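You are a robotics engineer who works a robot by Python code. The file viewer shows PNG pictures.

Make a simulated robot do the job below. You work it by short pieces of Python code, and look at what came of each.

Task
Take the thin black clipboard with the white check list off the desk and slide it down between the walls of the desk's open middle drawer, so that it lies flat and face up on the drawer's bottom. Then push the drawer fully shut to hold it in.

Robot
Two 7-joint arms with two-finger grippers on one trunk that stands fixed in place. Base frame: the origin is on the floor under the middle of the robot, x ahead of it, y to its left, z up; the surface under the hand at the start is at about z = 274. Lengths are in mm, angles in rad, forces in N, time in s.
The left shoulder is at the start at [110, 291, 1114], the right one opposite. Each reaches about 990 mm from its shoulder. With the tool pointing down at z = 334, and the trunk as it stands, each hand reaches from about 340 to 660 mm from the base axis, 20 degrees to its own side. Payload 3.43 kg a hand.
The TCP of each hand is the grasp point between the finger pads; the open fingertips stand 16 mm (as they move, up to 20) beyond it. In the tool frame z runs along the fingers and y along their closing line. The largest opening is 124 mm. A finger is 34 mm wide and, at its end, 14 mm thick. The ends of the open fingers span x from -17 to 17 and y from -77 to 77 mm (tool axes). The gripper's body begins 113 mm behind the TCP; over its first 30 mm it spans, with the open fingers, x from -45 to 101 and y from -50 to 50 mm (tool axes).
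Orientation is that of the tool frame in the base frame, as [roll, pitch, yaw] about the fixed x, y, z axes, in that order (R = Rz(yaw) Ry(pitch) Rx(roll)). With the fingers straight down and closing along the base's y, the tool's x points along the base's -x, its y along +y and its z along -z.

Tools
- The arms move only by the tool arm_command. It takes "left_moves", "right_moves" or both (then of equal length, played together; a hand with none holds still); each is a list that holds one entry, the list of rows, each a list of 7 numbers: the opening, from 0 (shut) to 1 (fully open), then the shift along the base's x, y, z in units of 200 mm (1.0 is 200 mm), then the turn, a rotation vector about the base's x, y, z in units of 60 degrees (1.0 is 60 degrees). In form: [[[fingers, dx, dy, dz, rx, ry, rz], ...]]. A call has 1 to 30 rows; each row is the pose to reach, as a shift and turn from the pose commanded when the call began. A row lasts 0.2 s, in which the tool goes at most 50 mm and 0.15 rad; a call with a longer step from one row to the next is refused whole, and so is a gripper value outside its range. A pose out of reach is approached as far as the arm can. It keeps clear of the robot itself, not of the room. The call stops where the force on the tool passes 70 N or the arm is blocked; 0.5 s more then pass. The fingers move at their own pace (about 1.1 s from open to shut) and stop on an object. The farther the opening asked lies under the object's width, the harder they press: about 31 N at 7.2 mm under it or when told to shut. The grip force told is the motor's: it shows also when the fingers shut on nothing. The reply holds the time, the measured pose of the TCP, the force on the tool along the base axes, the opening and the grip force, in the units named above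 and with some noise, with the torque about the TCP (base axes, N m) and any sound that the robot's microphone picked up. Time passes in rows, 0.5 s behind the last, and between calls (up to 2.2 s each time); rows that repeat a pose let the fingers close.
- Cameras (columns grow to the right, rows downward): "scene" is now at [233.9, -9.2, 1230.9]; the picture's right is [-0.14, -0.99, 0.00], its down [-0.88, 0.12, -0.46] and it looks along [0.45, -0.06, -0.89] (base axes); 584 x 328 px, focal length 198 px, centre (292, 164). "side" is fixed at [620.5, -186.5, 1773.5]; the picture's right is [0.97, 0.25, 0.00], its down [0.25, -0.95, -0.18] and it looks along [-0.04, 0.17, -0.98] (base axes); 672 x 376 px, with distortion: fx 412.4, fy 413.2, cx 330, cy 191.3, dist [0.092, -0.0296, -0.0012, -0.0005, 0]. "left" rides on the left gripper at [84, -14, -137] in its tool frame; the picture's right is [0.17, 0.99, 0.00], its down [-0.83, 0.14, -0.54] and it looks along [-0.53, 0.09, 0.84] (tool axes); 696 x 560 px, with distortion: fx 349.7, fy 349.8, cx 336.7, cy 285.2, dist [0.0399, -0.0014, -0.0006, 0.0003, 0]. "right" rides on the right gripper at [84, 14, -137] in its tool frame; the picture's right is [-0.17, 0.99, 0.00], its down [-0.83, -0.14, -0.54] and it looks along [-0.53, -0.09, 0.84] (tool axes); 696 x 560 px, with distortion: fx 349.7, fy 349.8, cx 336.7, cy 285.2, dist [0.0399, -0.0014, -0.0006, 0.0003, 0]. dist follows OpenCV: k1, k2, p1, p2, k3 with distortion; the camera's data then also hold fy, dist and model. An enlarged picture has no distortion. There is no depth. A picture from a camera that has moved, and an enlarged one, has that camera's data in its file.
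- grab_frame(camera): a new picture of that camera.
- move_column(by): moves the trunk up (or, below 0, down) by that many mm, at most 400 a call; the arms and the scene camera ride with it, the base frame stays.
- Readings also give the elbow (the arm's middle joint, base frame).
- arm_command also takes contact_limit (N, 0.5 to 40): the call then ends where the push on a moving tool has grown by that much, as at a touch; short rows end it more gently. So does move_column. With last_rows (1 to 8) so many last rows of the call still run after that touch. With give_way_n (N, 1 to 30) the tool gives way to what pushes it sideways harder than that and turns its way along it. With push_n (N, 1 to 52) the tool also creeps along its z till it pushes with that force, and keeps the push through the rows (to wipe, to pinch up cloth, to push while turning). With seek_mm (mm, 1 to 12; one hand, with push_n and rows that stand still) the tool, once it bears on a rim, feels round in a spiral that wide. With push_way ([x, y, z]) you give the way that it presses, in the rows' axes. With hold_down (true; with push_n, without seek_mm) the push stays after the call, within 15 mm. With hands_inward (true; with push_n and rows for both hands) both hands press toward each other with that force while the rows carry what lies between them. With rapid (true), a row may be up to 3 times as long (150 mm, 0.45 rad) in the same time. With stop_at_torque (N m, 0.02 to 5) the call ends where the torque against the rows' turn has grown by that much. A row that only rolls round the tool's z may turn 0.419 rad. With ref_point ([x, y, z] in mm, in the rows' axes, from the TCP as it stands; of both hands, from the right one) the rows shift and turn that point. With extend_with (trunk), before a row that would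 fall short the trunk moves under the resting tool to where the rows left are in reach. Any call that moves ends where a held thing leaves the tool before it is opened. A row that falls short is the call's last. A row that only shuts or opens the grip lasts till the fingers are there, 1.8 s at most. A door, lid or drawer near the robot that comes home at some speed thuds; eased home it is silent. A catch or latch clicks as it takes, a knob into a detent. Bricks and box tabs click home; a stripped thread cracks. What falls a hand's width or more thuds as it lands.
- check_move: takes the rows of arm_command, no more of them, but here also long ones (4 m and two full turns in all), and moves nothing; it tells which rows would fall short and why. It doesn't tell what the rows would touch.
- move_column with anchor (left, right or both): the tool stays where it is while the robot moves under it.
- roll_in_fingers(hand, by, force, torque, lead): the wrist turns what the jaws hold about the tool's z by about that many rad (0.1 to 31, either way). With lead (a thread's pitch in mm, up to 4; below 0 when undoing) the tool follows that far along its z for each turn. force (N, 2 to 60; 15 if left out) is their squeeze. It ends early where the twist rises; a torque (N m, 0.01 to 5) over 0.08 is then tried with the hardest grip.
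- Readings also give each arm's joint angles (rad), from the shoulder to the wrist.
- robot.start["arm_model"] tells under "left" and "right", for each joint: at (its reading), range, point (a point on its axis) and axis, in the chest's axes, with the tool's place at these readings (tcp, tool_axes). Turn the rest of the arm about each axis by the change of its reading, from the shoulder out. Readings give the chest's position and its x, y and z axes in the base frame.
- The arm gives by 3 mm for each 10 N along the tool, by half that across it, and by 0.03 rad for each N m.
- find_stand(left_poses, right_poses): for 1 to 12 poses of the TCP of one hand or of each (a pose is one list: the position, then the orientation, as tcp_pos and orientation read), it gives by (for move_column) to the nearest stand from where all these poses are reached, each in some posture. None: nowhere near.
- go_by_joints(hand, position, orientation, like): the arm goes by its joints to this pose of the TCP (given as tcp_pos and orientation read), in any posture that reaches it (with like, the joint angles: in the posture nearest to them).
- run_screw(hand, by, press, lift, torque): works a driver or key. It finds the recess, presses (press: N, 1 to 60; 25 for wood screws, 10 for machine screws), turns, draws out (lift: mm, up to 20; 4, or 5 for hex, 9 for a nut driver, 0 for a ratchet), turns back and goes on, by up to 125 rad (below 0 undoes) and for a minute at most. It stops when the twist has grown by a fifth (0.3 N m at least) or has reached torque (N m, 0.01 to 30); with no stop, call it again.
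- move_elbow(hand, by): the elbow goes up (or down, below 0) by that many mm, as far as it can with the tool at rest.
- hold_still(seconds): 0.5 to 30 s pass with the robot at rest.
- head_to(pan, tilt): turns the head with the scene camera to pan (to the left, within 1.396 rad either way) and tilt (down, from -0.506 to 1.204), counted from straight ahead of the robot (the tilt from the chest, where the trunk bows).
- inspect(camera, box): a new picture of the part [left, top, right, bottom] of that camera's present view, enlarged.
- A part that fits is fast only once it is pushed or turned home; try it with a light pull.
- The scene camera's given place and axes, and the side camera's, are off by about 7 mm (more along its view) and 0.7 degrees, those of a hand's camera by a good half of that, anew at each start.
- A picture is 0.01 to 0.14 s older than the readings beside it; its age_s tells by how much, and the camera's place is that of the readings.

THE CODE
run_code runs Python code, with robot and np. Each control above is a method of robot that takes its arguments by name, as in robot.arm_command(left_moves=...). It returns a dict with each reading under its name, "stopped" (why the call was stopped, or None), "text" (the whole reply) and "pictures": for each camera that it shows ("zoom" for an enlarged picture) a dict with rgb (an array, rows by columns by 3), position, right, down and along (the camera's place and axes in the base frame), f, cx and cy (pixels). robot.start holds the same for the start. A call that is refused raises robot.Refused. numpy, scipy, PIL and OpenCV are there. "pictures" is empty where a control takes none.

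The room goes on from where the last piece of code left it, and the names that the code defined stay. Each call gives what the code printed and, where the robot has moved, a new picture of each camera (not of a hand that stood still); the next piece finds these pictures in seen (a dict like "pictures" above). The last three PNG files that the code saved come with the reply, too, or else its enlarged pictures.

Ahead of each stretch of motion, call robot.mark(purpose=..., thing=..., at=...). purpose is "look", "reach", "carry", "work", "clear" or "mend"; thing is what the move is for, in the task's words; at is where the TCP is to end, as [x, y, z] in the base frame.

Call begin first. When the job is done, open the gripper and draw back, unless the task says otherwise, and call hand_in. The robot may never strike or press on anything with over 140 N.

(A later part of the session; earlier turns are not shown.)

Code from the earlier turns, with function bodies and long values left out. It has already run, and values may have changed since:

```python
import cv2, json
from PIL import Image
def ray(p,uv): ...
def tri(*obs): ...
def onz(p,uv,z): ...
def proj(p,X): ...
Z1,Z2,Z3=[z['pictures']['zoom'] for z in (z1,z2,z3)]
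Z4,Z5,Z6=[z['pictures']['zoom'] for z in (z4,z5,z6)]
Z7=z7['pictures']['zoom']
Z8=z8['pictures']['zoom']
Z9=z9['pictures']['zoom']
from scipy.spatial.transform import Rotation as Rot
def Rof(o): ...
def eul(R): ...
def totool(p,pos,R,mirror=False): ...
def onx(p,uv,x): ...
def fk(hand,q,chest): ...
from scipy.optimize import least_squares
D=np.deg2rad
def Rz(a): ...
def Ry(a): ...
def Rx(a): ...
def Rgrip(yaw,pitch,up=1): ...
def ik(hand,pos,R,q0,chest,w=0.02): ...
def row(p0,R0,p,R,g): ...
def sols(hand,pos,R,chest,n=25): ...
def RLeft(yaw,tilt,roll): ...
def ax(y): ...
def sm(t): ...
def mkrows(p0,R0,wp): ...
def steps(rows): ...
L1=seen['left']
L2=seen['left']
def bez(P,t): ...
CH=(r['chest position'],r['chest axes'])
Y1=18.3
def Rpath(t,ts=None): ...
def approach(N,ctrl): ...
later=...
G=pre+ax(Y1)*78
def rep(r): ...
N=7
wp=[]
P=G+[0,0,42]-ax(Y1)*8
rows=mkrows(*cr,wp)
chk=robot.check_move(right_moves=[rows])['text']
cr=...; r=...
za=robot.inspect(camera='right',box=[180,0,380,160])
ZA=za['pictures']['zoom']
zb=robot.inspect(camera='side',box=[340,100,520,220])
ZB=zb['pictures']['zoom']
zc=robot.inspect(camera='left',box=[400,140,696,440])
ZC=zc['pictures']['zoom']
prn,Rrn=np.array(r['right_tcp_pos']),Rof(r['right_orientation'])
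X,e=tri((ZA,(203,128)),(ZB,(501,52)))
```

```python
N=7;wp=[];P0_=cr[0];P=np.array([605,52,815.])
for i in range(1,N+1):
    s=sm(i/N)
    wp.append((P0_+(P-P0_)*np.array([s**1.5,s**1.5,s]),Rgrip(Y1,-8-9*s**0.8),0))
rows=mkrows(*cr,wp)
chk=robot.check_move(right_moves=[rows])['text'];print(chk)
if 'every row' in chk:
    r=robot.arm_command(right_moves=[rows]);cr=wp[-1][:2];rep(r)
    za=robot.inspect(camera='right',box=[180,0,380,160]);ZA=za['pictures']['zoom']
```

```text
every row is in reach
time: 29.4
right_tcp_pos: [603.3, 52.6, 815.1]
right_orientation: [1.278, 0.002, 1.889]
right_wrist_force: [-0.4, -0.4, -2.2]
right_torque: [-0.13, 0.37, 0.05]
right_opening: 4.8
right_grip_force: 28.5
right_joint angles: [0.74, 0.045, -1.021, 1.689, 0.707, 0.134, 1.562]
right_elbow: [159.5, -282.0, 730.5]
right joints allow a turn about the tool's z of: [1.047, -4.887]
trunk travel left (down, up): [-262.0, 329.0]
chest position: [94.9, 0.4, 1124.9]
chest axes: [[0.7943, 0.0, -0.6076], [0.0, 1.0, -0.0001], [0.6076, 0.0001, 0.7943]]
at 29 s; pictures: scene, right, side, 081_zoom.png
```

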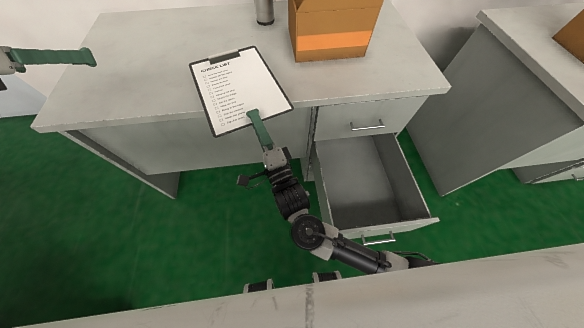

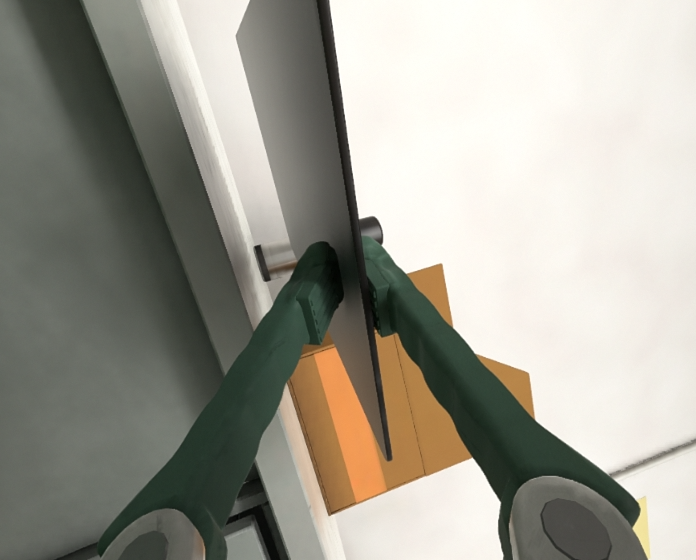

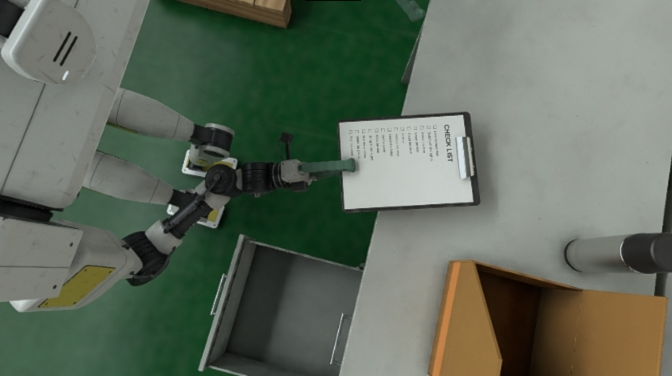

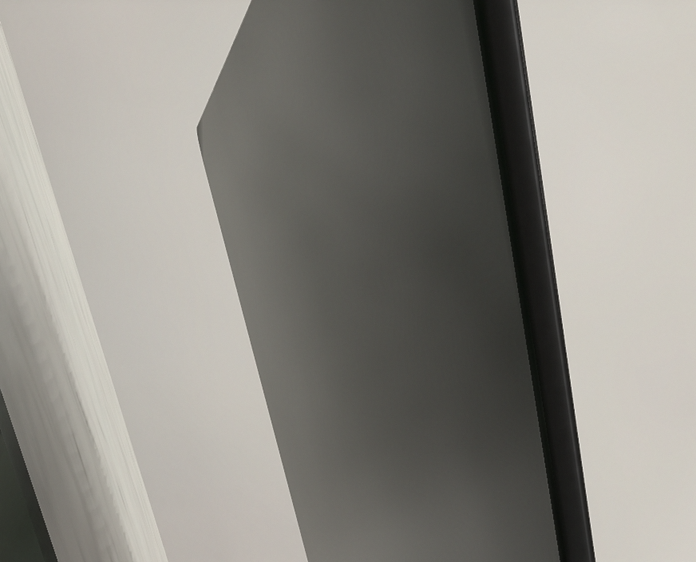

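```python
from scipy.interpolate import CubicSpline, PchipInterpolator
def boardpts(p,R,dr=16.3):
    d=np.array([0,-np.sin(D(dr)),np.cos(D(dr))]);n=np.array([0,np.cos(D(dr)),np.sin(D(dr))])
    pts=[np.array([x,0,9])+d*l for x in np.linspace(-115,115,9) for l in np.linspace(-31,290,14)]
    pts+=[np.array([x,0,9])+d*l+n*14 for x in (-50,0,50) for l in (255,285)]
    return p+np.array(pts)@R.T
BOX={'desk':([700,-600,725],[1350,700,760]),'carton':([893,-350,760],[1300,-88,1150]),'handle':([678,-442,578],[725,-305,597]),'cab':([720,-590,462],[1300,-150,730]),
'panel':([320,-580,240],[345,-163,460]),'lwall':([340,-188,260],[900,-176,440]),'rwall':([340,-568,260],[900,-554,440]),'bottom':([340,-560,250],[900,-180,274])}
def clear(pts):
    o={}
    for k,(a,b) in BOX.items():
        o[k]=np.linalg.norm(np.maximum(0,np.maximum(np.array(a)-pts,pts-np.array(b))),axis=1).min()
    k=min(o,key=o.get);return k,round(o[k])
def spline(K,N,ease=0.7,wrot=4):
    K=np.array(K,float)
    d=np.sqrt((np.diff(K[:,:3],axis=0)**2).sum(1)+wrot**2*(np.diff(K[:,3:5],axis=0)**2).sum(1))
    u=np.r_[0,np.cumsum(d)]/d.sum();f=PchipInterpolator(u,K)
    t=np.arange(1,N+1)/N
    return f((1-ease)*t+ease*sm(t))
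K=[[605,52,815,Y1,-17],[490,-70,815,20,-17],[385,-240,808,12,-17],[362,-345,750,3,-8],[385,-370,655,0,10],[425,-370,575,0,19]]
Q=spline(K,30,0.85)
wp=[(k[:3],Rgrip(k[3],k[4]),0) for k in Q]
q=np.array(r['right_joint angles'])
for k,(p,R,g) in zip(Q,wp):
    q,e=ik('right',p,R,q,CH)
    print(k,clear(boardpts(p,R)),q,fk('right',q,CH)[2][3])
rows=mkrows(*cr,wp);print(steps(rows));print(robot.check_move(right_moves=[rows])['text'])
```

```text
[600.73  48.19 815.    18.47 -17.  ] ('desk', 58) [ 0.73  0.06 -1.02  1.71  0.7   0.14  1.57] [ 158.82 -287.18  727.86]
[593.61  41.74 815.    18.72 -17.  ] ('desk', 58) [ 0.72  0.08 -1.03  1.74  0.7   0.13  1.57] [ 153.4  -295.69  727.23]
[583.93  32.78 815.    19.02 -17.  ] ('desk', 59) [ 0.7   0.11 -1.03  1.77  0.71  0.13  1.56] [ 145.91 -307.22  726.79]
[571.99  21.41 815.    19.32 -17.  ] ('desk', 59) [ 0.68  0.15 -1.04  1.82  0.71  0.14  1.56] [ 136.5  -321.37  726.92]
[558.14   7.73 815.    19.59 -17.  ] ('desk', 59) [ 0.65  0.19 -1.04  1.87  0.71  0.14  1.56] [ 125.36 -337.8   728.  ]
[542.76  -8.16 815.    19.8  -17.  ] ('desk', 59) [ 0.61  0.24 -1.05  1.92  0.72  0.15  1.56] [ 112.71 -356.21  730.44]
[526.23 -26.17 815.    19.93 -17.  ] ('desk', 59) [ 0.58  0.3  -1.05  1.97  0.73  0.16  1.56] [  98.88 -376.37  734.65]
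[508.97 -46.2  815.    19.99 -17.  ] ('desk', 60) [ 0.54  0.35 -1.05  2.03  0.74  0.18  1.56] [  84.26 -398.11  741.02]
[491.42 -68.14 815.    20.   -17.  ] ('desk', 60) [ 0.49  0.42 -1.05  2.08  0.75  0.21  1.57] [  69.4  -421.28  749.94]
[473.15 -92.16 814.86  19.76 -17.  ] ('desk', 60) [ 0.44  0.48 -1.05  2.12  0.77  0.24  1.58] [  53.73 -444.89  761.58]
[ 453.69 -118.36  814.38   18.96  -17.  ] ('desk', 60) [ 0.39  0.55 -1.04  2.17  0.8   0.28  1.6 ] [  36.62 -467.4   775.74]
[ 434.11 -146.21  813.53   17.7   -17.  ] ('desk', 59) [ 0.32  0.61 -1.03  2.2   0.84  0.33  1.61] [  19.43 -488.2   791.98]
[ 415.62 -175.08  812.28   16.09  -17.  ] ('desk', 58) [ 0.26  0.67 -1.02  2.22  0.89  0.39  1.64] [   3.57 -506.78  809.44]
[ 399.57 -204.27  810.62   14.28  -17.  ] ('desk', 57) [ 0.19  0.72 -1.    2.23  0.94  0.44  1.68] [  -9.75 -522.78  826.87]
[ 387.3  -233.04  808.57   12.44  -17.  ] ('desk', 55) [ 0.14  0.76 -0.98  2.23  1.    0.48  1.72] [ -19.64 -536.19  842.96]
[ 378.51 -262.76  803.36   10.4   -16.48] ('desk', 47) [ 0.09  0.8  -0.95  2.22  1.06  0.51  1.78] [ -27.24 -547.42  857.69]
[ 370.62 -294.92  790.18    7.75  -14.52] ('desk', 30) [ 0.04  0.82 -0.91  2.2   1.13  0.5   1.85] [ -35.04 -556.06  871.34]
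[ 364.77 -323.47  772.4     5.16  -11.68] ('desk', 28) [-0.01  0.84 -0.88  2.17  1.18  0.48  1.92] [ -41.05 -561.52  881.38]
[ 362.08 -342.73  753.54    3.25   -8.59] ('desk', 37) [-0.03  0.85 -0.86  2.14  1.21  0.43  1.96] [ -44.19 -563.98  886.46]
[ 363.4  -352.8   734.11    2.11   -5.04] ('desk', 54) [-0.03  0.85 -0.85  2.12  1.2   0.37  1.98] [ -44.23 -565.15  887.92]
[ 368.08 -360.91  711.58    1.14   -0.41] ('handle', 41) [-0.03  0.86 -0.84  2.11  1.18  0.29  1.99] [ -41.51 -567.25  888.64]
[ 374.52 -366.63  688.25    0.43    4.29] ('handle', 23) [-0.01  0.87 -0.84  2.1   1.15  0.19  2.01] [ -36.94 -568.91  887.62]
[ 381.4  -369.58  666.12    0.05    8.29] ('handle', 30) [ 0.01  0.87 -0.83  2.08  1.12  0.11  2.02] [ -31.66 -569.09  884.44]
[ 388.04 -370.    646.4     0.     11.19] ('handle', 57) [ 0.04  0.86 -0.83  2.05  1.08  0.05  2.04] [ -26.58 -567.43  879.32]
[ 395.64 -370.    628.5     0.     13.5 ] ('cab', 61) [ 0.06  0.85 -0.83  2.02  1.05  0.01  2.05] [ -21.07 -565.01  873.32]
[ 403.59 -370.    612.55    0.     15.36] ('cab', 58) [ 0.09  0.84 -0.82  1.99  1.01 -0.03  2.07] [ -15.46 -562.27  867.2 ]
[ 411.04 -370.    598.9     0.     16.81] ('cab', 55) [ 0.12  0.83 -0.82  1.96  0.98 -0.06  2.09] [ -10.23 -559.44  861.48]
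[ 417.36 -370.    587.88    0.     17.87] ('cab', 56) [ 0.14  0.82 -0.82  1.94  0.96 -0.08  2.1 ] [  -5.78 -556.81  856.59]
[ 422.12 -370.    579.82    0.     18.59] ('cab', 60) [ 0.16  0.82 -0.82  1.92  0.94 -0.09  2.11] [  -2.41 -554.68  852.88]
[ 425. -370.  575.    0.   19.] ('cab', 63) [ 0.17  0.81 -0.82  1.9   0.93 -0.1   2.12] [  -0.36 -553.32  850.61]
(np.float64(35.641125615625484), np.float64(0.08329996353852132))
every row is in reach
at 29 s; pictures: scene, side
```

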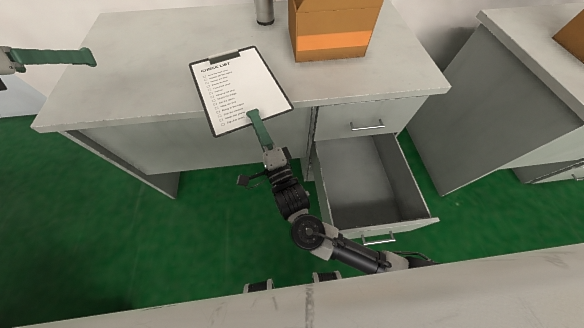

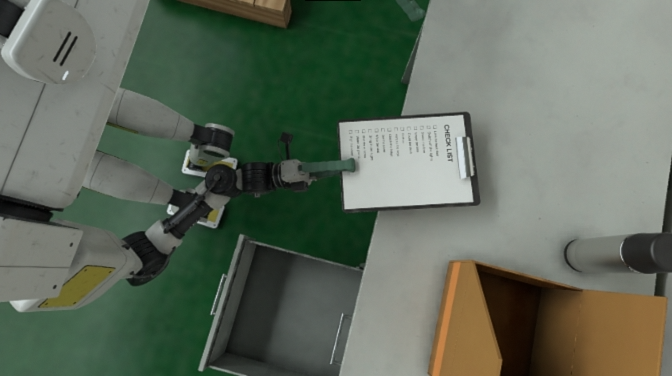

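```python
K=[[605,52,815,Y1,-17],[490,-70,815,20,-17],[380,-240,810,12,-17],[346,-345,762,3,-9],[358,-370,695,0,7],[392,-370,650,0,19]]
Q=spline(K,30,0.85)
wp=[(k[:3],Rgrip(k[3],k[4]),0) for k in Q]
print([clear(boardpts(p,R)) for p,R,g in wp][12:])
rows=mkrows(*cr,wp);print(steps(rows));chk=robot.check_move(right_moves=[rows])['text'];print(chk)
if 'every row' in chk and min(clear(boardpts(p,R))[1] for p,R,g in wp)>28:
    r=robot.arm_command(right_moves=[rows]);cr=wp[-1][:2];rep(r)
```

```text
[('desk', 59), ('desk', 59), ('desk', 58), ('desk', 56), ('desk', 52), ('desk', 42), ('desk', 42), ('desk', 50), ('desk', 57), ('desk', 75), ('handle', 49), ('handle', 44), ('handle', 45), ('handle', 52), ('handle', 65), ('handle', 77), ('cab', 80), ('lwall', 78)]
(np.float64(33.10978369816597), np.float64(0.08189096840978187))
every row is in reach
time: 35.9
right_tcp_pos: [390.6, -370.9, 650.3]
right_orientation: [1.896, -0.004, 1.57]
right_wrist_force: [0.4, -0.4, -1.9]
right_torque: [0.01, 0.31, -0.04]
right_opening: 4.1
right_grip_force: 28.9
right_joint angles: [-0.002, 0.906, -0.763, 2.171, 1.005, -0.124, 2.0]
right_elbow: [-24.7, -580.8, 898.0]
right joints allow a turn about the tool's z of: [1.047, -4.887]
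trunk travel left (down, up): [-262.0, 329.0]
chest position: [94.6, 0.4, 1125.5]
chest axes: [[0.7946, 0.0, -0.6071], [0.0, 1.0, -0.0001], [0.6071, 0.0001, 0.7946]]
at 36 s; pictures: scene, right, side
```

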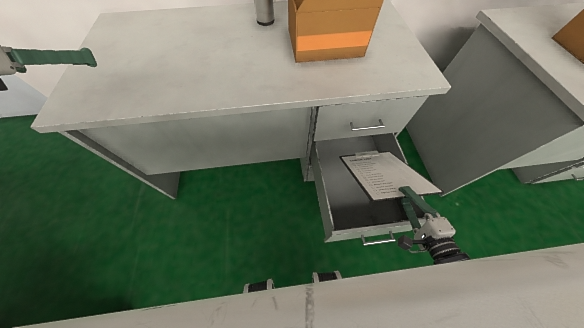

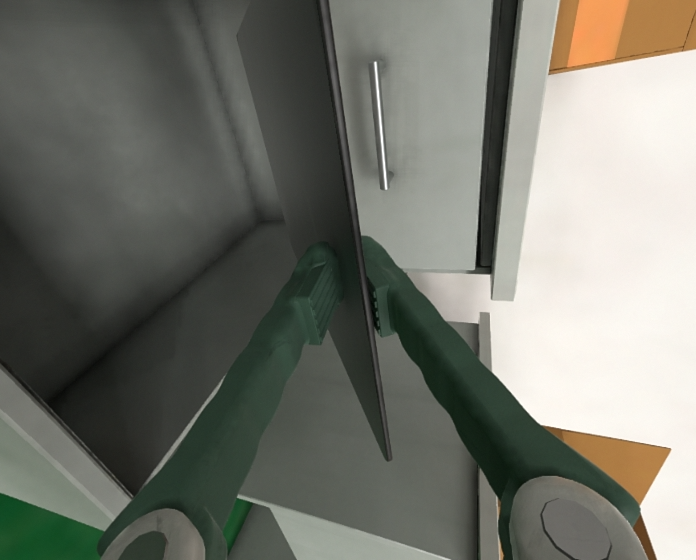

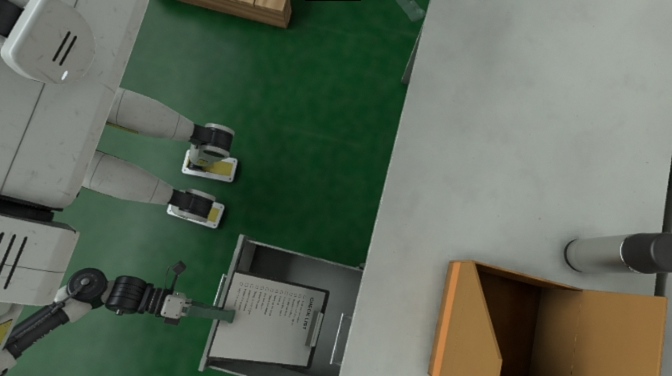

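```python
R3=seen['right']
za=robot.inspect(camera='right',box=[100,0,400,300]);ZA=za['pictures']['zoom']
zb=robot.inspect(camera='right',box=[0,330,240,540]);ZB=zb['pictures']['zoom']
def gam(p,name,g=0.5):
    Image.fromarray((255*(p['rgb']/255.)**g).astype(np.uint8)).save(name)
gam(ZA,'a.png');gam(ZB,'b.png')
for q in [(190,0),(262,221),(50,403)]: print(q,onz(R3,q,274))
print('handle L',tri((R3,(374,62)),(Z4,(461,232)),(Z7,(462,385))))
print('handle R',tri((R3,(384,190)),(Z4,(433,350)),(Z7,(313,408)),(Z6,(195,428))))
print('near right bottom',tri((R3,(50,403)),(Z4,(183,319)),(Z7,(143,4))))
```

```text
(190, 0) [ 880.26 -177.05  274.  ]
(262, 221) [ 889.05 -553.52  274.  ]
(50, 403) [ 399.77 -554.15  274.  ]
handle L (array([ 683.12, -295.44,  608.14]), [1.0, 5.1, 5.7])
handle R (array([ 683.97, -427.51,  605.41]), [1.5, 4.6, 5.8, 0.5])
near right bottom (array([ 362.18, -522.65,  353.47]), [21.3, 7.6, 17.2])
at 36 s; pictures: a.png, b.png
```

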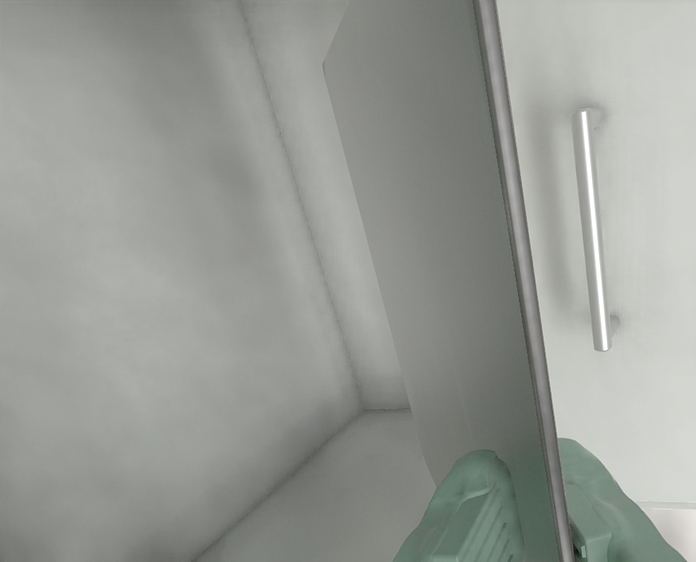

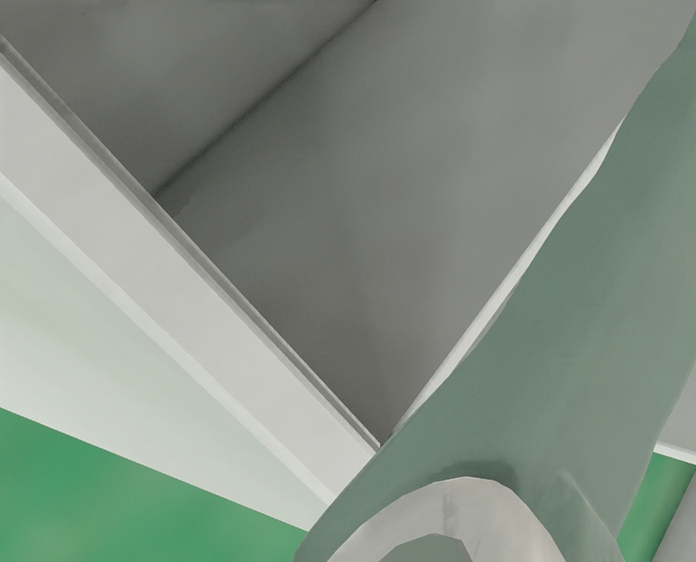

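```python
# unknown geometry + small camera errors; observations are points or axis-parallel lines
g0=dict(xpi=342,xpo=322,zp=475,ypl=-165,ypr=-570,xb=885,zb=274,yr=-550,xf=352,xh=683,zh=607,yhl=-297,yhr=-428,xm=283,zm=370,xd=700,zw=445,yl=-183,xc=718,zc=485)
names=list(g0)
obs=[ # cam id, pic, uv, (x,y,z) with None free
('r',ZB,(2,60),('xpi',None,'zp')),('r',ZB,(375,452),('xpi',None,'zp')),('r',ZB,(2,186),('xpo',None,'zp')),('r',ZB,(333,496),('xpo',None,'zp')),
('s',Z4,(214,44),('xpo','ypl','zp')),('s',Z4,(120,362),('xpo','ypr','zp')),('s',Z4,(131,365),('xpi','ypr','zp')),('s',Z4,(225,46),('xpi','ypl','zp')),
('c',Z8,(92,191),('xpi','ypl','zp')),('c',Z8,(93,207),('xpo','ypl','zp')),('c',Z8,(532,131),('xpi','ypr','zp')),('c',Z8,(539,146),('xpo','ypr','zp')),
('l',Z6,(519,52),('xpi','ypl','zp')),('l',Z6,(521,33),('xpo','ypl','zp')),
('r',ZA,(240,2),('xb',None,'zb')),('r',ZA,(364,409),('xb','yr','zb')),('r',ZB,(160,192),(None,'yr','zb')),
('s',Z4,(183,319),('xf','yr','zb')),('l',Z6,(260,410),(None,'yr','zb')),('l',Z6,(196,20),(None,'yr','zb')),('c',Z9,(333,150),(None,'yr','zb')),('c',Z8,(386,140),(None,'yr','zb')),
('r',Z7,(231,413),(None,'yr','zb')),('r',Z7,(143,6),(None,'yr','zb')),('r',Z7,(503,370),(None,'yl','zb')),('r',Z7,(504,10),(None,'yl','zb')),
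('r',ZA,(581,110),('xh','yhl','zh')),('s',Z4,(461,232),('xh','yhl','zh')),('r',Z7,(462,385),('xh','yhl','zh')),('c',Z9,(261,128),('xh','yhl','zh')),
('r',ZA,(602,351),('xh','yhr','zh')),('s',Z4,(433,350),('xh','yhr','zh')),('r',Z7,(313,408),('xh','yhr','zh')),('l',Z6,(195,428),('xh','yhr','zh')),('c',Z9,(381,116),('xh','yhr','zh')),
('s',Z4,(177,139),('xm','yhl','zm')),('c',Z8,(221,243),('xm','yhl','zm')),('s',Z4,(150,233),('xm','yhr','zm')),('c',Z8,(354,225),('xm','yhr','zm')),
('s',Z1,(165,0),('xd',None,759.5)),('s',Z4,(453,376),('xd',None,759.5)),('l',L2,(0,236),('xd',None,759.5)),('l',Z3,(0,2),('xd',None,759.5)),
('c',Z9,(126,168),('xc','ypl','zc')),('c',Z9,(437,135),('xc','ypr','zc')),('l',Z6,(498,453),('xc','ypl','zc')),('l',Z6,(134,400),('xc','ypr','zc')),('r',Z7,(574,363),('xc','ypl','zc')),('r',Z7,(194,421),('xc','ypr','zc')),
]
pc=[((179,77.5),(190.5,275),(550,127),(733,246)),((169.5,281),(402,229),(116.5,129),(770,39)),((475,305),(349,64),(123,483),(1062,91)),((473.5,99),(171,95),(465,482),(1026,299))]
for i,(a,b,c,xy) in enumerate(pc):
    g0[f'px{i}'],g0[f'py{i}']=xy;t=(f'px{i}',f'py{i}',763.)
    obs+=[('s',Z1,a,t),('c',Z2,b,t),('l',Z3,c,t)]
obs+=[('l',L1,(538,21),('px2','py2',763.)),('l',L1,(478,511),('px1','py1',763.))]
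names=list(g0);cams='sclr'
def corr(p,e):
    B=np.array([p['right'],p['down'],p['along']]).T;B2=B@Rot.from_rotvec(e[3:]).as_matrix()
    q=dict(p);q['position']=p['position']+B@e[:3];q['right'],q['down'],q['along']=B2.T;return q
def res(v):
    g=dict(zip(names,v));E=v[len(names):].reshape(4,6);out=[]
    for c,p,uv,t in obs:
        o,d=ray(corr(p,E[cams.index(c)]),uv)
        X=np.array([0 if a is None else (g[a] if isinstance(a,str) else a) for a in t],float)
        if None in t:
            a=np.eye(3)[t.index(None)];n=np.cross(d,a);n/=np.linalg.norm(n);out.append((X-o)@n/1.2)
        else: out+=list(np.cross(d,X-o)/1.2)
    for i,c in enumerate(cams):
        k=1 if c in'sc' else .55
        out+=list(E[i,:3]/(5*k))+list(E[i,3:]/(D(.5)*k))
    out.append((g['zb']-274)/2)
    return np.array(out)
s=least_squares(res,np.r_[[g0[n] for n in names],np.zeros(24)],loss='soft_l1',x_scale='jac')
GEO={n:round(float(v),1) for n,v in zip(names,s.x)};print(GEO);CE=dict(zip(cams,s.x[len(names):].reshape(4,6)))
for c in cams: print(c,CE[c][:3],np.rad2deg(CE[c][3:]))
print(np.abs(s.fun).max(),s.fun.std())
```

```text
{'xpi': 333.4, 'xpo': 319.9, 'zp': 480.9, 'ypl': -159.8, 'ypr': -562.2, 'xb': 875.4, 'zb': 273.9, 'yr': -548.2, 'xf': 341.4, 'xh': 682.5, 'zh': 600.8, 'yhl': -296.0, 'yhr': -428.2, 'xm': 283.6, 'zm': 374.4, 'xd': 699.4, 'zw': 555.1, 'yl': -174.6, 'xc': 720.6, 'zc': 491.4, 'px0': 730.8, 'py0': 248.1, 'px1': 766.6, 'py1': 41.1, 'px2': 1059.0, 'py2': 92.6, 'px3': 1022.8, 'py3': 299.8}
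s [ 2.16 -4.26  1.94] [-0.   -0.23  0.17]
c [-4.63  0.11 -1.01] [ 0.47 -0.47 -0.49]
l [-0.85 -0.44 -0.43] [0.15 0.21 0.01]
r [-4.86 -3.1   3.67] [-0.3  -0.04 -0.1 ]
3.3107830071010964 0.6377907322567467
at 36 s; pictures: none, as the robot has not moved
```

```python
YC=-362
BOX.update({'handle':([675,-432,592],[725,-292,610]),'cab':([719,-590,487],[1300,-150,730]),'panel':([318,-565,255],[342,-158,483]),'lwall':([340,-176,260],[900,-166,465]),'rwall':([340,-558,260],[900,-547,465]),'back':([875,-560,260],[890,-170,465])})
poses=[[640,YC,460]+eul(Rgrip(0,23)),[595,YC,390]+eul(Rgrip(0,39)),[565,YC,320]+eul(Rgrip(0,56)),[400,YC,570]+eul(Rgrip(0,45)),[270,YC,540]+eul(Rgrip(0,40)),[280,YC,450]+eul(Rgrip(0,35)),[705,YC,450]+eul(Rgrip(0,33))]
print(robot.find_stand(right_poses=poses)['text'])
for p in poses: print(p[:3],robot.find_stand(right_poses=[p])['text'])
for dz in (-100,-140):
    C2=(np.array(CH[0])+[0,0,dz],CH[1]);q=np.array(r['right_joint angles'])
    for p in poses:
        q,e=ik('right',np.array(p[:3]),Rof(p[3:]),q,C2);print(dz,p[:3],q,round(e,2),fk('right',q,C2)[2][3])
```

```text
by: 0.0
[640, -362, 460] by: -100.0
[595, -362, 390] by: -100.0
[565, -362, 320] by: -100.0
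[400, -362, 570] by: 0.0
[270, -362, 540] by: 0.0
[280, -362, 450] by: 0.0
[705, -362, 450] by: -100.0
-100 [640, -362, 460] [ 0.6   0.62 -0.63  1.63  0.43 -0.33  2.2 ] 0.0 [ 118.77 -499.15  685.99]
-100 [595, -362, 390] [ 0.58  0.64 -0.62  1.62  0.23 -0.53  2.3 ] 0.0 [ 114.82 -505.89  690.33]
-100 [565, -362, 320] [ 0.65  0.6  -0.57  1.5  -0.11 -0.68  2.44] 0.0 [ 137.97 -492.97  683.13]
-100 [400, -362, 570] [-0.14  0.76 -0.15  2.49  0.25 -0.89  2.14] 0.0 [ -68.03 -553.23  791.42]
-100 [270, -362, 540] [-0.59  0.61 -0.18  2.42  0.49 -0.32  1.85] 0.0 [-180.72 -505.5   877.01]
-100 [280, -362, 450] [-0.39  0.52 -0.26  2.08  0.45 -0.09  1.9 ] 0.0 [-166.31 -473.77  814.08]
-100 [705, -362, 450] [ 0.69  0.37 -0.25  1.52 -0.   -0.51  2.02] 0.0 [ 154.93 -423.87  651.19]
-140 [640, -362, 460] [ 0.59  0.68 -0.61  1.76  0.42 -0.43  2.2 ] 0.0 [ 116.94 -517.49  658.47]
-140 [595, -362, 390] [ 0.57  0.7  -0.6   1.75  0.21 -0.62  2.33] 0.0 [ 112.62 -525.09  664.06]
-140 [565, -362, 320] [ 0.64  0.66 -0.55  1.63 -0.18 -0.77  2.52] 0.0 [ 134.59 -512.69  655.87]
-140 [400, -362, 570] [-0.17  0.73  0.02  2.51 -0.   -0.89  2.3 ] 2.45 [ -76.03 -548.29  752.24]
-140 [270, -362, 540] [-0.66  0.25  0.17  2.51 -0.   -0.34  1.87] 0.59 [-240.16 -390.98  845.26]
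-140 [280, -362, 450] [-0.49  0.2   0.1   2.22  0.02 -0.12  1.79] 0.0 [-218.86 -369.1   786.01]
-140 [705, -362, 450] [ 0.66  0.27 -0.06  1.63 -0.11 -0.62  1.89] 0.0 [ 144.74 -389.65  599.26]
at 36 s; pictures: scene, side
```

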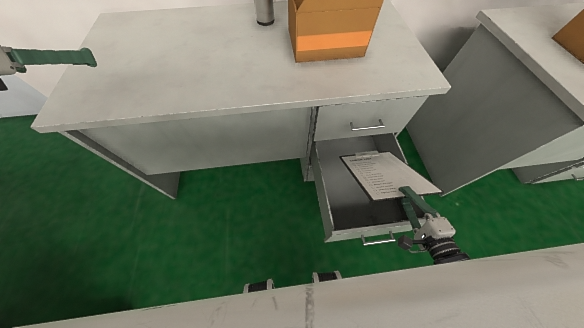

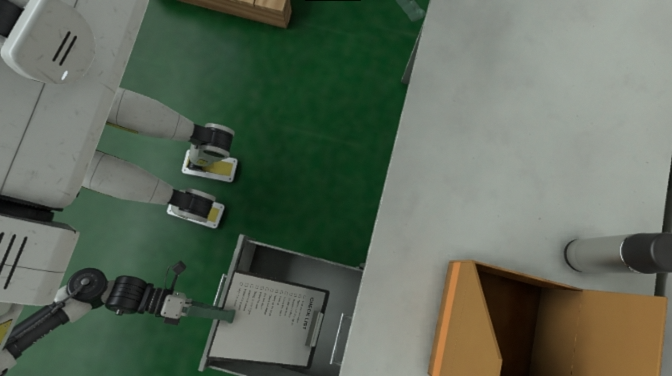

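```python
robot.mark(purpose='carry',thing='clipboard',at=[630,YC,462])
r=robot.move_column(by=-80);print(r['text'])
CH=(r['chest position'],r['chest axes'])
cr=(np.array(r['right_tcp_pos']),cr[1])
# finger outline at 44 mm opening (y outward, z along), pivot (35,-106)
FP=np.array([(26.5,-25),(23.5,3),(22,10),(24,18),(29,22),(35,17),(38,5),(46,-30),(58,-85),(64,-110),(35,-106),(34,-27)],float)
def finger(w):
    a=np.arcsin((w/2-35)/116.7)-np.arcsin(-13/116.7);d=FP-[35,-106]
    return np.c_[35+d[:,0]*np.cos(a)+d[:,1]*np.sin(a),-106-d[:,0]*np.sin(a)+d[:,1]*np.cos(a)]
def handpts(p,R,w):
    f=finger(w);f=np.vstack([f,(f+np.roll(f,1,0))/2])
    pts=[(x,s*y,z) for y,z in f for s in(1,-1) for x in(-17,17)]
    pts+=[(x,y,z) for x in(-45,45) for y in(-55,55) for z in np.arange(-370,-95,10)]+[(105,14,-137)]
    return p+np.array(pts)@R.T
def pinchpose(xf,zf,phi,th):
    B=np.array([xf-290*np.cos(D(phi)),YC,zf+1.5+290*np.sin(D(phi))]);R=Rgrip(0,th)
    return B-R[:,2]*9,R
PA,RA=pinchpose(862,284,39.3,23.5);print(PA)
K=[list(cr[0])+[0,19],[520,-364,528,0,22],list(PA)+[0,23.5]]
Q=spline(K,14,0.85);wp=[(k[:3],Rgrip(k[3],k[4]),0) for k in Q]
for p,R,g in wp: print(p,clear(boardpts(p,R)),clear(handpts(p,R,4)))
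rows=mkrows(*cr,wp);print(steps(rows));print(robot.check_move(right_moves=[rows])['text'])
```

```text
time: 37.5
left_tcp_pos: [659.0, 430.2, 898.2]
left_orientation: [3.14, -0.964, -0.001]
left_wrist_force: [-0.2, -0.6, 0.4]
left_torque: [-0.01, 0.03, 0.01]
left_opening: 124.1
left_grip_force: 0.0
left_joint angles: [1.866, 1.299, -0.752, 2.3, -1.318, -0.574, -0.787]
left_elbow: [255.8, 656.3, 997.5]
right_tcp_pos: [391.4, -369.8, 570.7]
right_orientation: [1.901, 0.001, 1.571]
right_wrist_force: [-0.1, 0.2, -1.7]
right_torque: [0.04, 0.27, 0.01]
right_opening: 4.1
right_grip_force: 28.6
right_joint angles: [-0.229, 0.625, -0.293, 2.217, 0.597, -0.03, 1.904]
right_elbow: [-108.0, -507.7, 818.8]
trunk travel left (down, up): [-182.0, 409.0]
chest position: [117.8, -0.0, 1040.2]
chest axes: [[0.7489, 0.0001, -0.6626], [0.0, 1.0, 0.0002], [0.6626, -0.0001, 0.7489]]
head pan, tilt: [-0.136, 1.096]
[ 629.33 -362.    472.77]
[ 397.21 -369.46  569.23] ('rwall', 63) ('panel', 63)
[ 408.58 -368.82  566.22] ('rwall', 63) ('panel', 60)
[ 424.51 -367.95  561.7 ] ('rwall', 64) ('panel', 55)
[ 443.98 -366.95  555.7 ] ('rwall', 65) ('panel', 49)
[ 466.   -365.91  548.35] ('rwall', 66) ('panel', 43)
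[ 489.59 -364.96  539.85] ('rwall', 67) ('panel', 44)
[ 513.8  -364.17  530.49] ('rwall', 68) ('panel', 53)
[ 537.73 -363.55  520.51] ('bottom', 62) ('panel', 54)
[ 560.52 -363.01  510.  ] ('bottom', 50) ('panel', 54)
[ 581.33 -362.59  499.56] ('bottom', 39) ('panel', 54)
[ 599.39 -362.29  489.91] ('bottom', 28) ('panel', 53)
[ 613.91 -362.11  481.77] ('bottom', 19) ('panel', 52)
[ 624.15 -362.03  475.83] ('bottom', 13) ('panel', 51)
[ 629.33 -362.    472.77] ('back', 9) ('panel', 50)
(np.float64(25.970641317024747), np.float64(0.009138952703473332))
every row is in reach
at 37 s; pictures: scene, right, left, side
```

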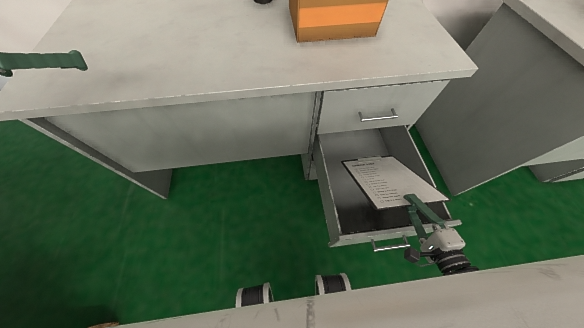

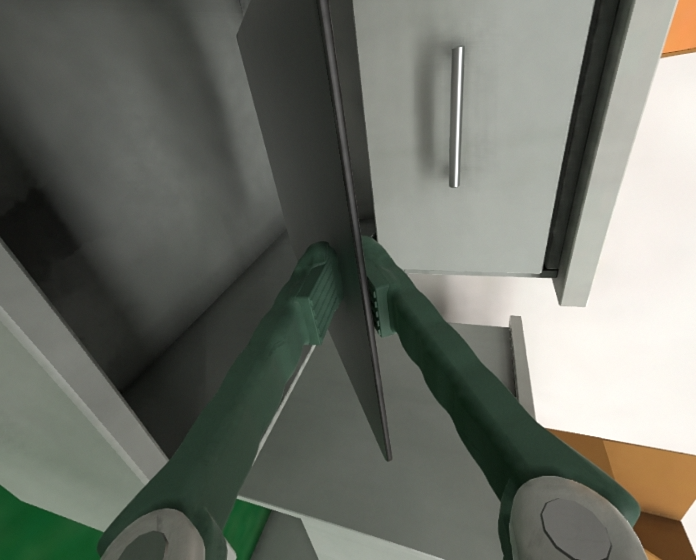

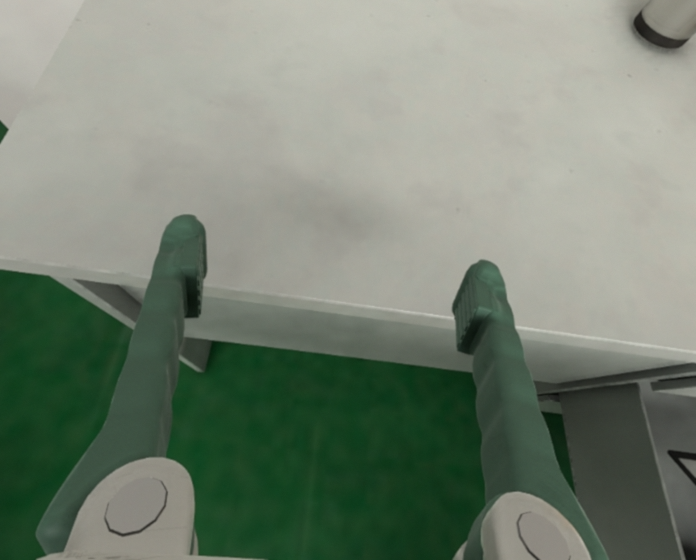

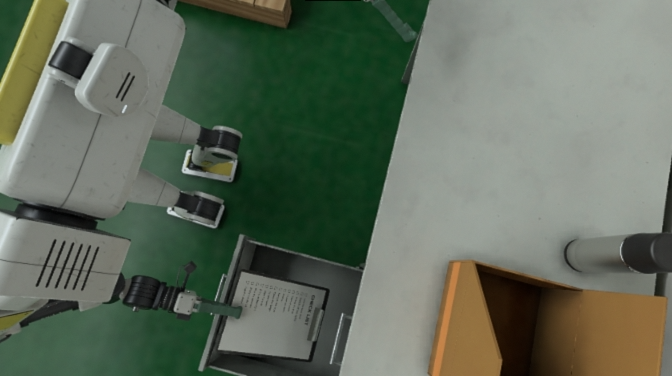

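```python
XF=857
PA,RA=pinchpose(XF,274,38.5,23.5);print(PA)
K=[list(cr[0])+[0,19],[520,-364,530,0,22],list(PA+[-8,0,16])+[0,23.3],list(PA)+[0,23.5]]
Q=spline(K,17,1.0);wp=[(k[:3],Rgrip(k[3],k[4]),0) for k in Q]
print([(clear(boardpts(p,R)),clear(handpts(p,R,4))[1]) for p,R,g in wp])
rows=mkrows(*cr,wp);chk=robot.check_move(right_moves=[rows])['text'];print(chk)
if 'every row' in chk:
    robot.mark(purpose='carry',thing='clipboard',at=[float(v) for v in PA])
    r=robot.arm_command(right_moves=[rows]);cr=wp[-1][:2];rep(r)
    za=robot.inspect(camera='scene',box=[300,100,480,270]);ZA=za['pictures']['zoom'];gam(ZA,'a.png',0.7)
```

```text
[ 621.79 -362.    459.62]
[(('rwall', 62), 64), (('rwall', 63), 63), (('rwall', 63), 60), (('rwall', 64), 56), (('rwall', 65), 51), (('rwall', 66), 46), (('rwall', 67), 45), (('rwall', 68), 53), (('rwall', 68), 56), (('bottom', 59), 56), (('bottom', 48), 56), (('bottom', 37), 54), (('bottom', 26), 51), (('bottom', 16), 47), (('bottom', 6), 42), (('bottom', 0), 37), (('bottom', 0), 35)]
every row is in reach
time: 41.1
right_tcp_pos: [620.1, -361.1, 459.5]
right_orientation: [1.97, -0.004, 1.567]
right_wrist_force: [0.1, 0.4, -1.0]
right_torque: [0.01, 0.13, -0.01]
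right_opening: 4.1
right_grip_force: 29.1
right_joint angles: [0.489, 0.482, -0.387, 1.66, 0.316, -0.23, 2.035]
right_elbow: [79.5, -457.2, 682.8]
right joints allow a turn about the tool's z of: [1.396, -5.585]
trunk travel left (down, up): [-182.0, 409.0]
chest position: [117.9, 0.1, 1040.7]
chest axes: [[0.7491, 0.0001, -0.6624], [0.0, 1.0, 0.0001], [0.6624, -0.0001, 0.7491]]
at 41 s; pictures: scene, right, side, a.png
```

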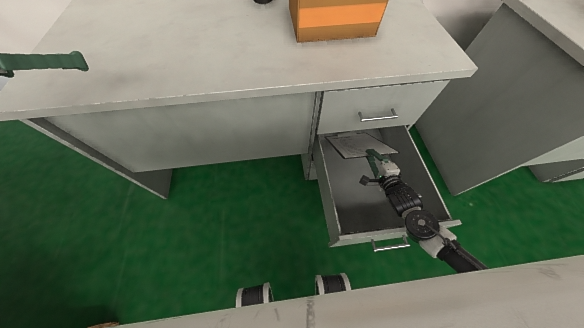

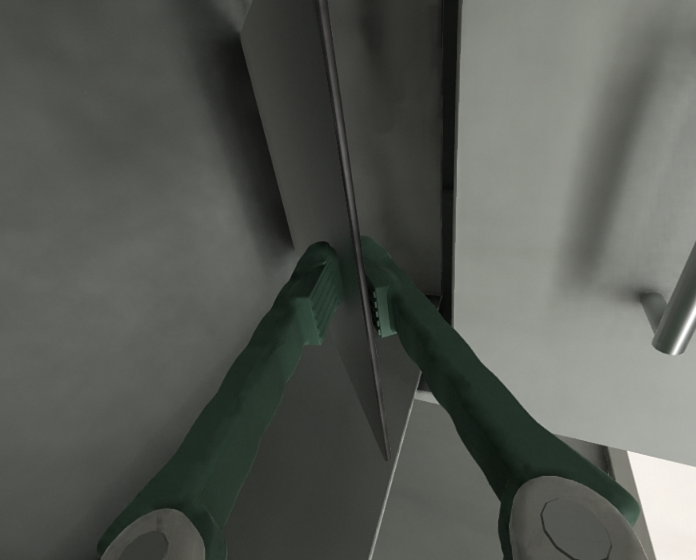

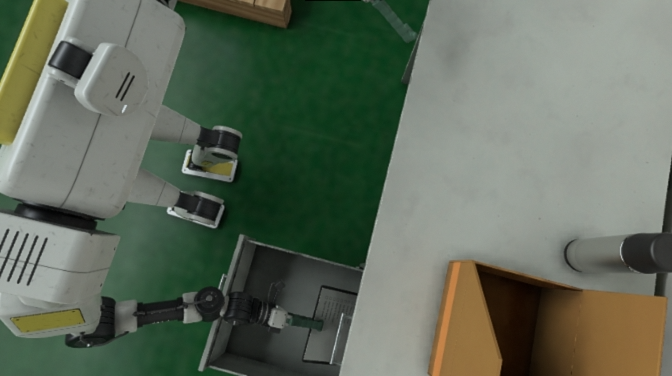

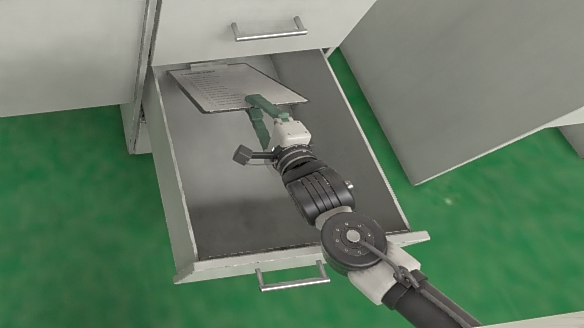

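```python
N=12;wp=[]
for i in range(1,N+1):
    s=sm(i/N);phi=38.5-14.5*s;th=23.5+15.5*s
    p,R=pinchpose(XF,274,phi,th);wp.append((p,R,0))
print([clear(handpts(p,R,4))[1] for p,R,g in wp],wp[-1][0])
rows=mkrows(*cr,wp);chk=robot.check_move(right_moves=[rows])['text'];print(chk)
if 'every row' in chk and min(clear(handpts(p,R,4))[1] for p,R,g in wp)>20:
    robot.mark(purpose='carry',thing='clipboard',at=[float(v) for v in wp[-1][0]])
    r=robot.arm_command(right_moves=[rows]);cr=wp[-1][:2];rep(r)
    za=robot.inspect(camera='right',box=[250,210,450,370]);ZA=za['pictures']['zoom'];gam(ZA,'a.png',0.7)
```

```text
[36, 35, 35, 36, 35, 35, 34, 34, 33, 33, 33, 33] [ 585.08 -362.    399.12]
every row is in reach
time: 43.8
right_tcp_pos: [587.1, -362.4, 400.2]
right_orientation: [2.246, -0.001, 1.569]
right_wrist_force: [0.0, -0.2, 0.1]
right_torque: [0.05, -0.2, -0.05]
right_opening: 4.1
right_grip_force: 28.3
right_joint angles: [0.489, 0.497, -0.37, 1.66, 0.157, -0.473, 2.096]
right_elbow: [81.1, -465.6, 685.6]
right joints allow a turn about the tool's z of: [1.396, -6.283]
trunk travel left (down, up): [-182.0, 409.0]
chest position: [117.8, 0.2, 1040.7]
chest axes: [[0.7492, 0.0, -0.6624], [0.0, 1.0, 0.0], [0.6624, 0.0, 0.7492]]
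at 44 s; pictures: scene, right, side, a.png
```

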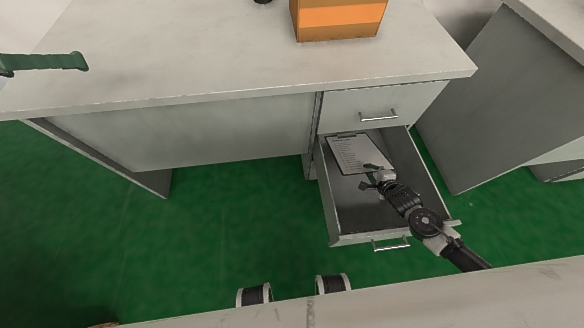

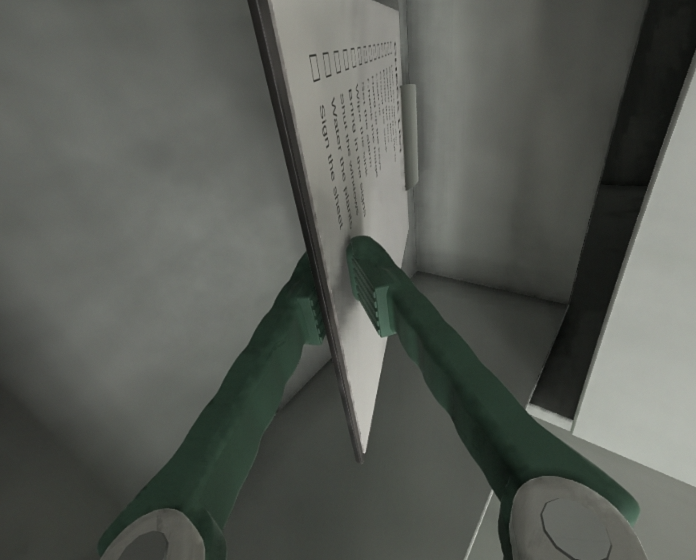

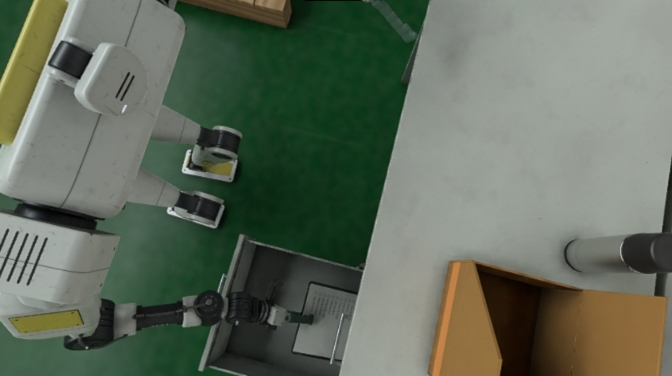

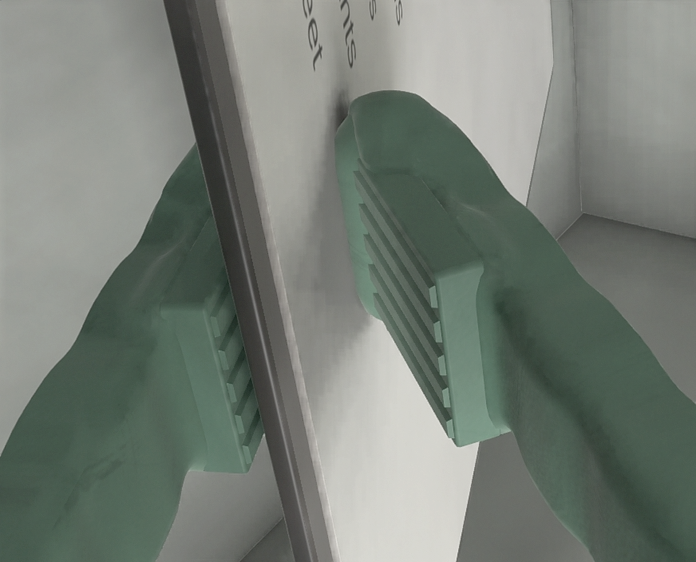

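```python
def ridepose(phi,th,w,s):
    f=finger(w);A,B=f[0],f[2];C=B+(A-B)*s/np.linalg.norm(A-B);R=Rgrip(0,th)
    Nn=np.array([XF-321*np.cos(D(phi)),YC,274+321*np.sin(D(phi))])
    return Nn-R@np.array([0,-C[0],C[1]]),R
def fw(p,R,w,sg): 
    f=finger(w);return p+np.c_[np.zeros(len(f)),sg*f[:,0],f[:,1]]@R.T
def upgap(p,R,w,phi):
    n=np.array([np.sin(D(phi)),0,np.cos(D(phi))]);return ((fw(p,R,w,1)[:7]-[XF,YC,274])@n).min()-4
print(ridepose(24,39,4,31)[0],cr[0])
KT=[0,0.12,0.3,0.6,0.85,1]
KV=np.array([(24,39,4,31),(23.2,39,20,30.5),(19.5,41.5,42,29),(12,49,62,23),(6.6,54.5,70,17),(5.3,56,72,14)])
f=PchipInterpolator(KT,KV);N=22
VV=f(np.arange(1,N+1)/N);wpC=[]
img=np.full((700,1300,3),255,np.uint8)
def px(P): P=np.atleast_2d(P);return np.c_[(P[:,0]-270)*2,(610-P[:,2])*2].astype(np.int32)
cv2.polylines(img,[px(np.array([[319,0,260],[319,0,483],[342,0,483],[342,0,274],[875,0,274],[875,0,460]]))],False,(0,0,0),2)
for i,(phi,th,w,s) in enumerate(VV):
    p,R=ridepose(phi,th,w,s);wl=VV[i-3][2] if i>=3 else 4
    wpC.append((p,R,VV[min(i+1,N-1)][2]/124))
    print(VV[i],p,'low',round(fw(p,R,w,-1)[:,2].min()-274,1),'upgap',round(upgap(p,R,w,phi),1),'panel',clear(handpts(p,R,w)[-120:]))
    if i%7==0:
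        c=[(200,0,0),(0,150,0),(0,0,200),(150,0,150)][i//7]
        for sg in(1,-1): cv2.polylines(img,[px(fw(p,R,w,sg))],True,c,1)
        cv2.polylines(img,[px(p+np.array([(0,55,-100),(0,-55,-100),(0,-55,-370),(0,55,-370)])@R.T)],True,c,1)
        cv2.polylines(img,[px(np.array([[XF,0,274],[XF-321*np.cos(D(phi)),0,274+321*np.sin(D(phi))]]))],False,c,2)
Image.fromarray(img).save('plan.png')
rowsC=mkrows(*cr,wpC);print(steps(rowsC),robot.check_move(right_moves=[rowsC])['text'])
print('back corner',onz(ZA,(582,213),274),'board far right',onz(ZA,(553,65),276))
```

```text
[ 589.19 -362.    398.43] [ 585.08 -362.    399.12]
[23.83 39.   10.2  30.85] [ 589.61 -362.    399.77] low 102.8 upgap 4.8 panel ('panel', 36)
[23.47 39.   16.24 30.65] [ 589.61 -362.    400.12] low 100.3 upgap 9.7 panel ('panel', 37)
[23.01 39.03 22.12 30.41] [ 589.37 -362.    399.81] low 97.3 upgap 14.5 panel ('panel', 36)
[22.24 39.44 28.18 30.1 ] [ 588.55 -362.    397.78] low 92.6 upgap 18.8 panel ('panel', 36)
[21.23 40.15 34.08 29.74] [ 587.3  -362.    394.26] low 86.6 upgap 22.5 panel ('panel', 36)
[20.13 41.   39.35 29.3 ] [ 585.89 -362.    389.97] low 80.3 upgap 25.3 panel ('panel', 35)
[19.09 41.83 43.59 28.78] [ 584.49 -362.    385.59] low 74.3 upgap 27.3 panel ('panel', 34)
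[17.99 42.81 47.36 28.09] [ 582.96 -362.    380.81] low 68.3 upgap 28.7 panel ('panel', 34)
[16.84 43.93 50.84 27.25] [ 581.35 -362.    375.59] low 62.0 upgap 29.7 panel ('panel', 34)
[15.66 45.15 54.02 26.29] [ 579.75 -362.    370.1 ] low 55.7 upgap 30.2 panel ('panel', 34)
[14.47 46.4  56.88 25.28] [ 578.23 -362.    364.49] low 49.5 upgap 30.4 panel ('panel', 34)
[13.32 47.63 59.41 24.23] [ 576.83 -362.    358.93] low 43.3 upgap 30.3 panel ('panel', 35)
[12.21 48.78 61.6  23.2 ] [ 575.59 -362.    353.58] low 37.5 upgap 30.1 panel ('panel', 35)
[11.13 49.88 63.51 22.17] [ 574.46 -362.    348.29] low 31.8 upgap 29.6 panel ('panel', 36)
[10.   51.01 65.27 21.07] [ 573.36 -362.    342.72] low 26.0 upgap 29.0 panel ('panel', 37)
[ 8.9  52.12 66.84 19.94] [ 572.37 -362.    337.26] low 20.4 upgap 28.2 panel ('panel', 37)
[ 7.89 53.14 68.21 18.8 ] [ 571.53 -362.    332.32] low 15.4 upgap 27.5 panel ('panel', 38)
[ 7.05 54.01 69.35 17.71] [ 570.86 -362.    328.31] low 11.4 upgap 26.9 panel ('panel', 39)
[ 6.44 54.68 70.24 16.71] [ 570.35 -362.    325.58] low 8.6 upgap 26.7 panel ('panel', 40)
[ 5.95 55.23 70.99 15.76] [ 569.91 -362.    323.48] low 6.5 upgap 26.5 panel ('panel', 41)
[ 5.56 55.68 71.6  14.86] [ 569.52 -362.    321.92] low 5.0 upgap 26.6 panel ('panel', 42)
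[ 5.3 56.  72.  14. ] [ 569.14 -362.    321.13] low 4.2 upgap 26.7 panel ('panel', 43)
(np.float64(5.810489319954507), np.float64(0.021861695594772412)) every row is in reach
back corner [ 886.25 -557.16  274.  ] board far right [ 866.64 -478.94  276.  ]
at 44 s; pictures: scene, side, plan.png
```

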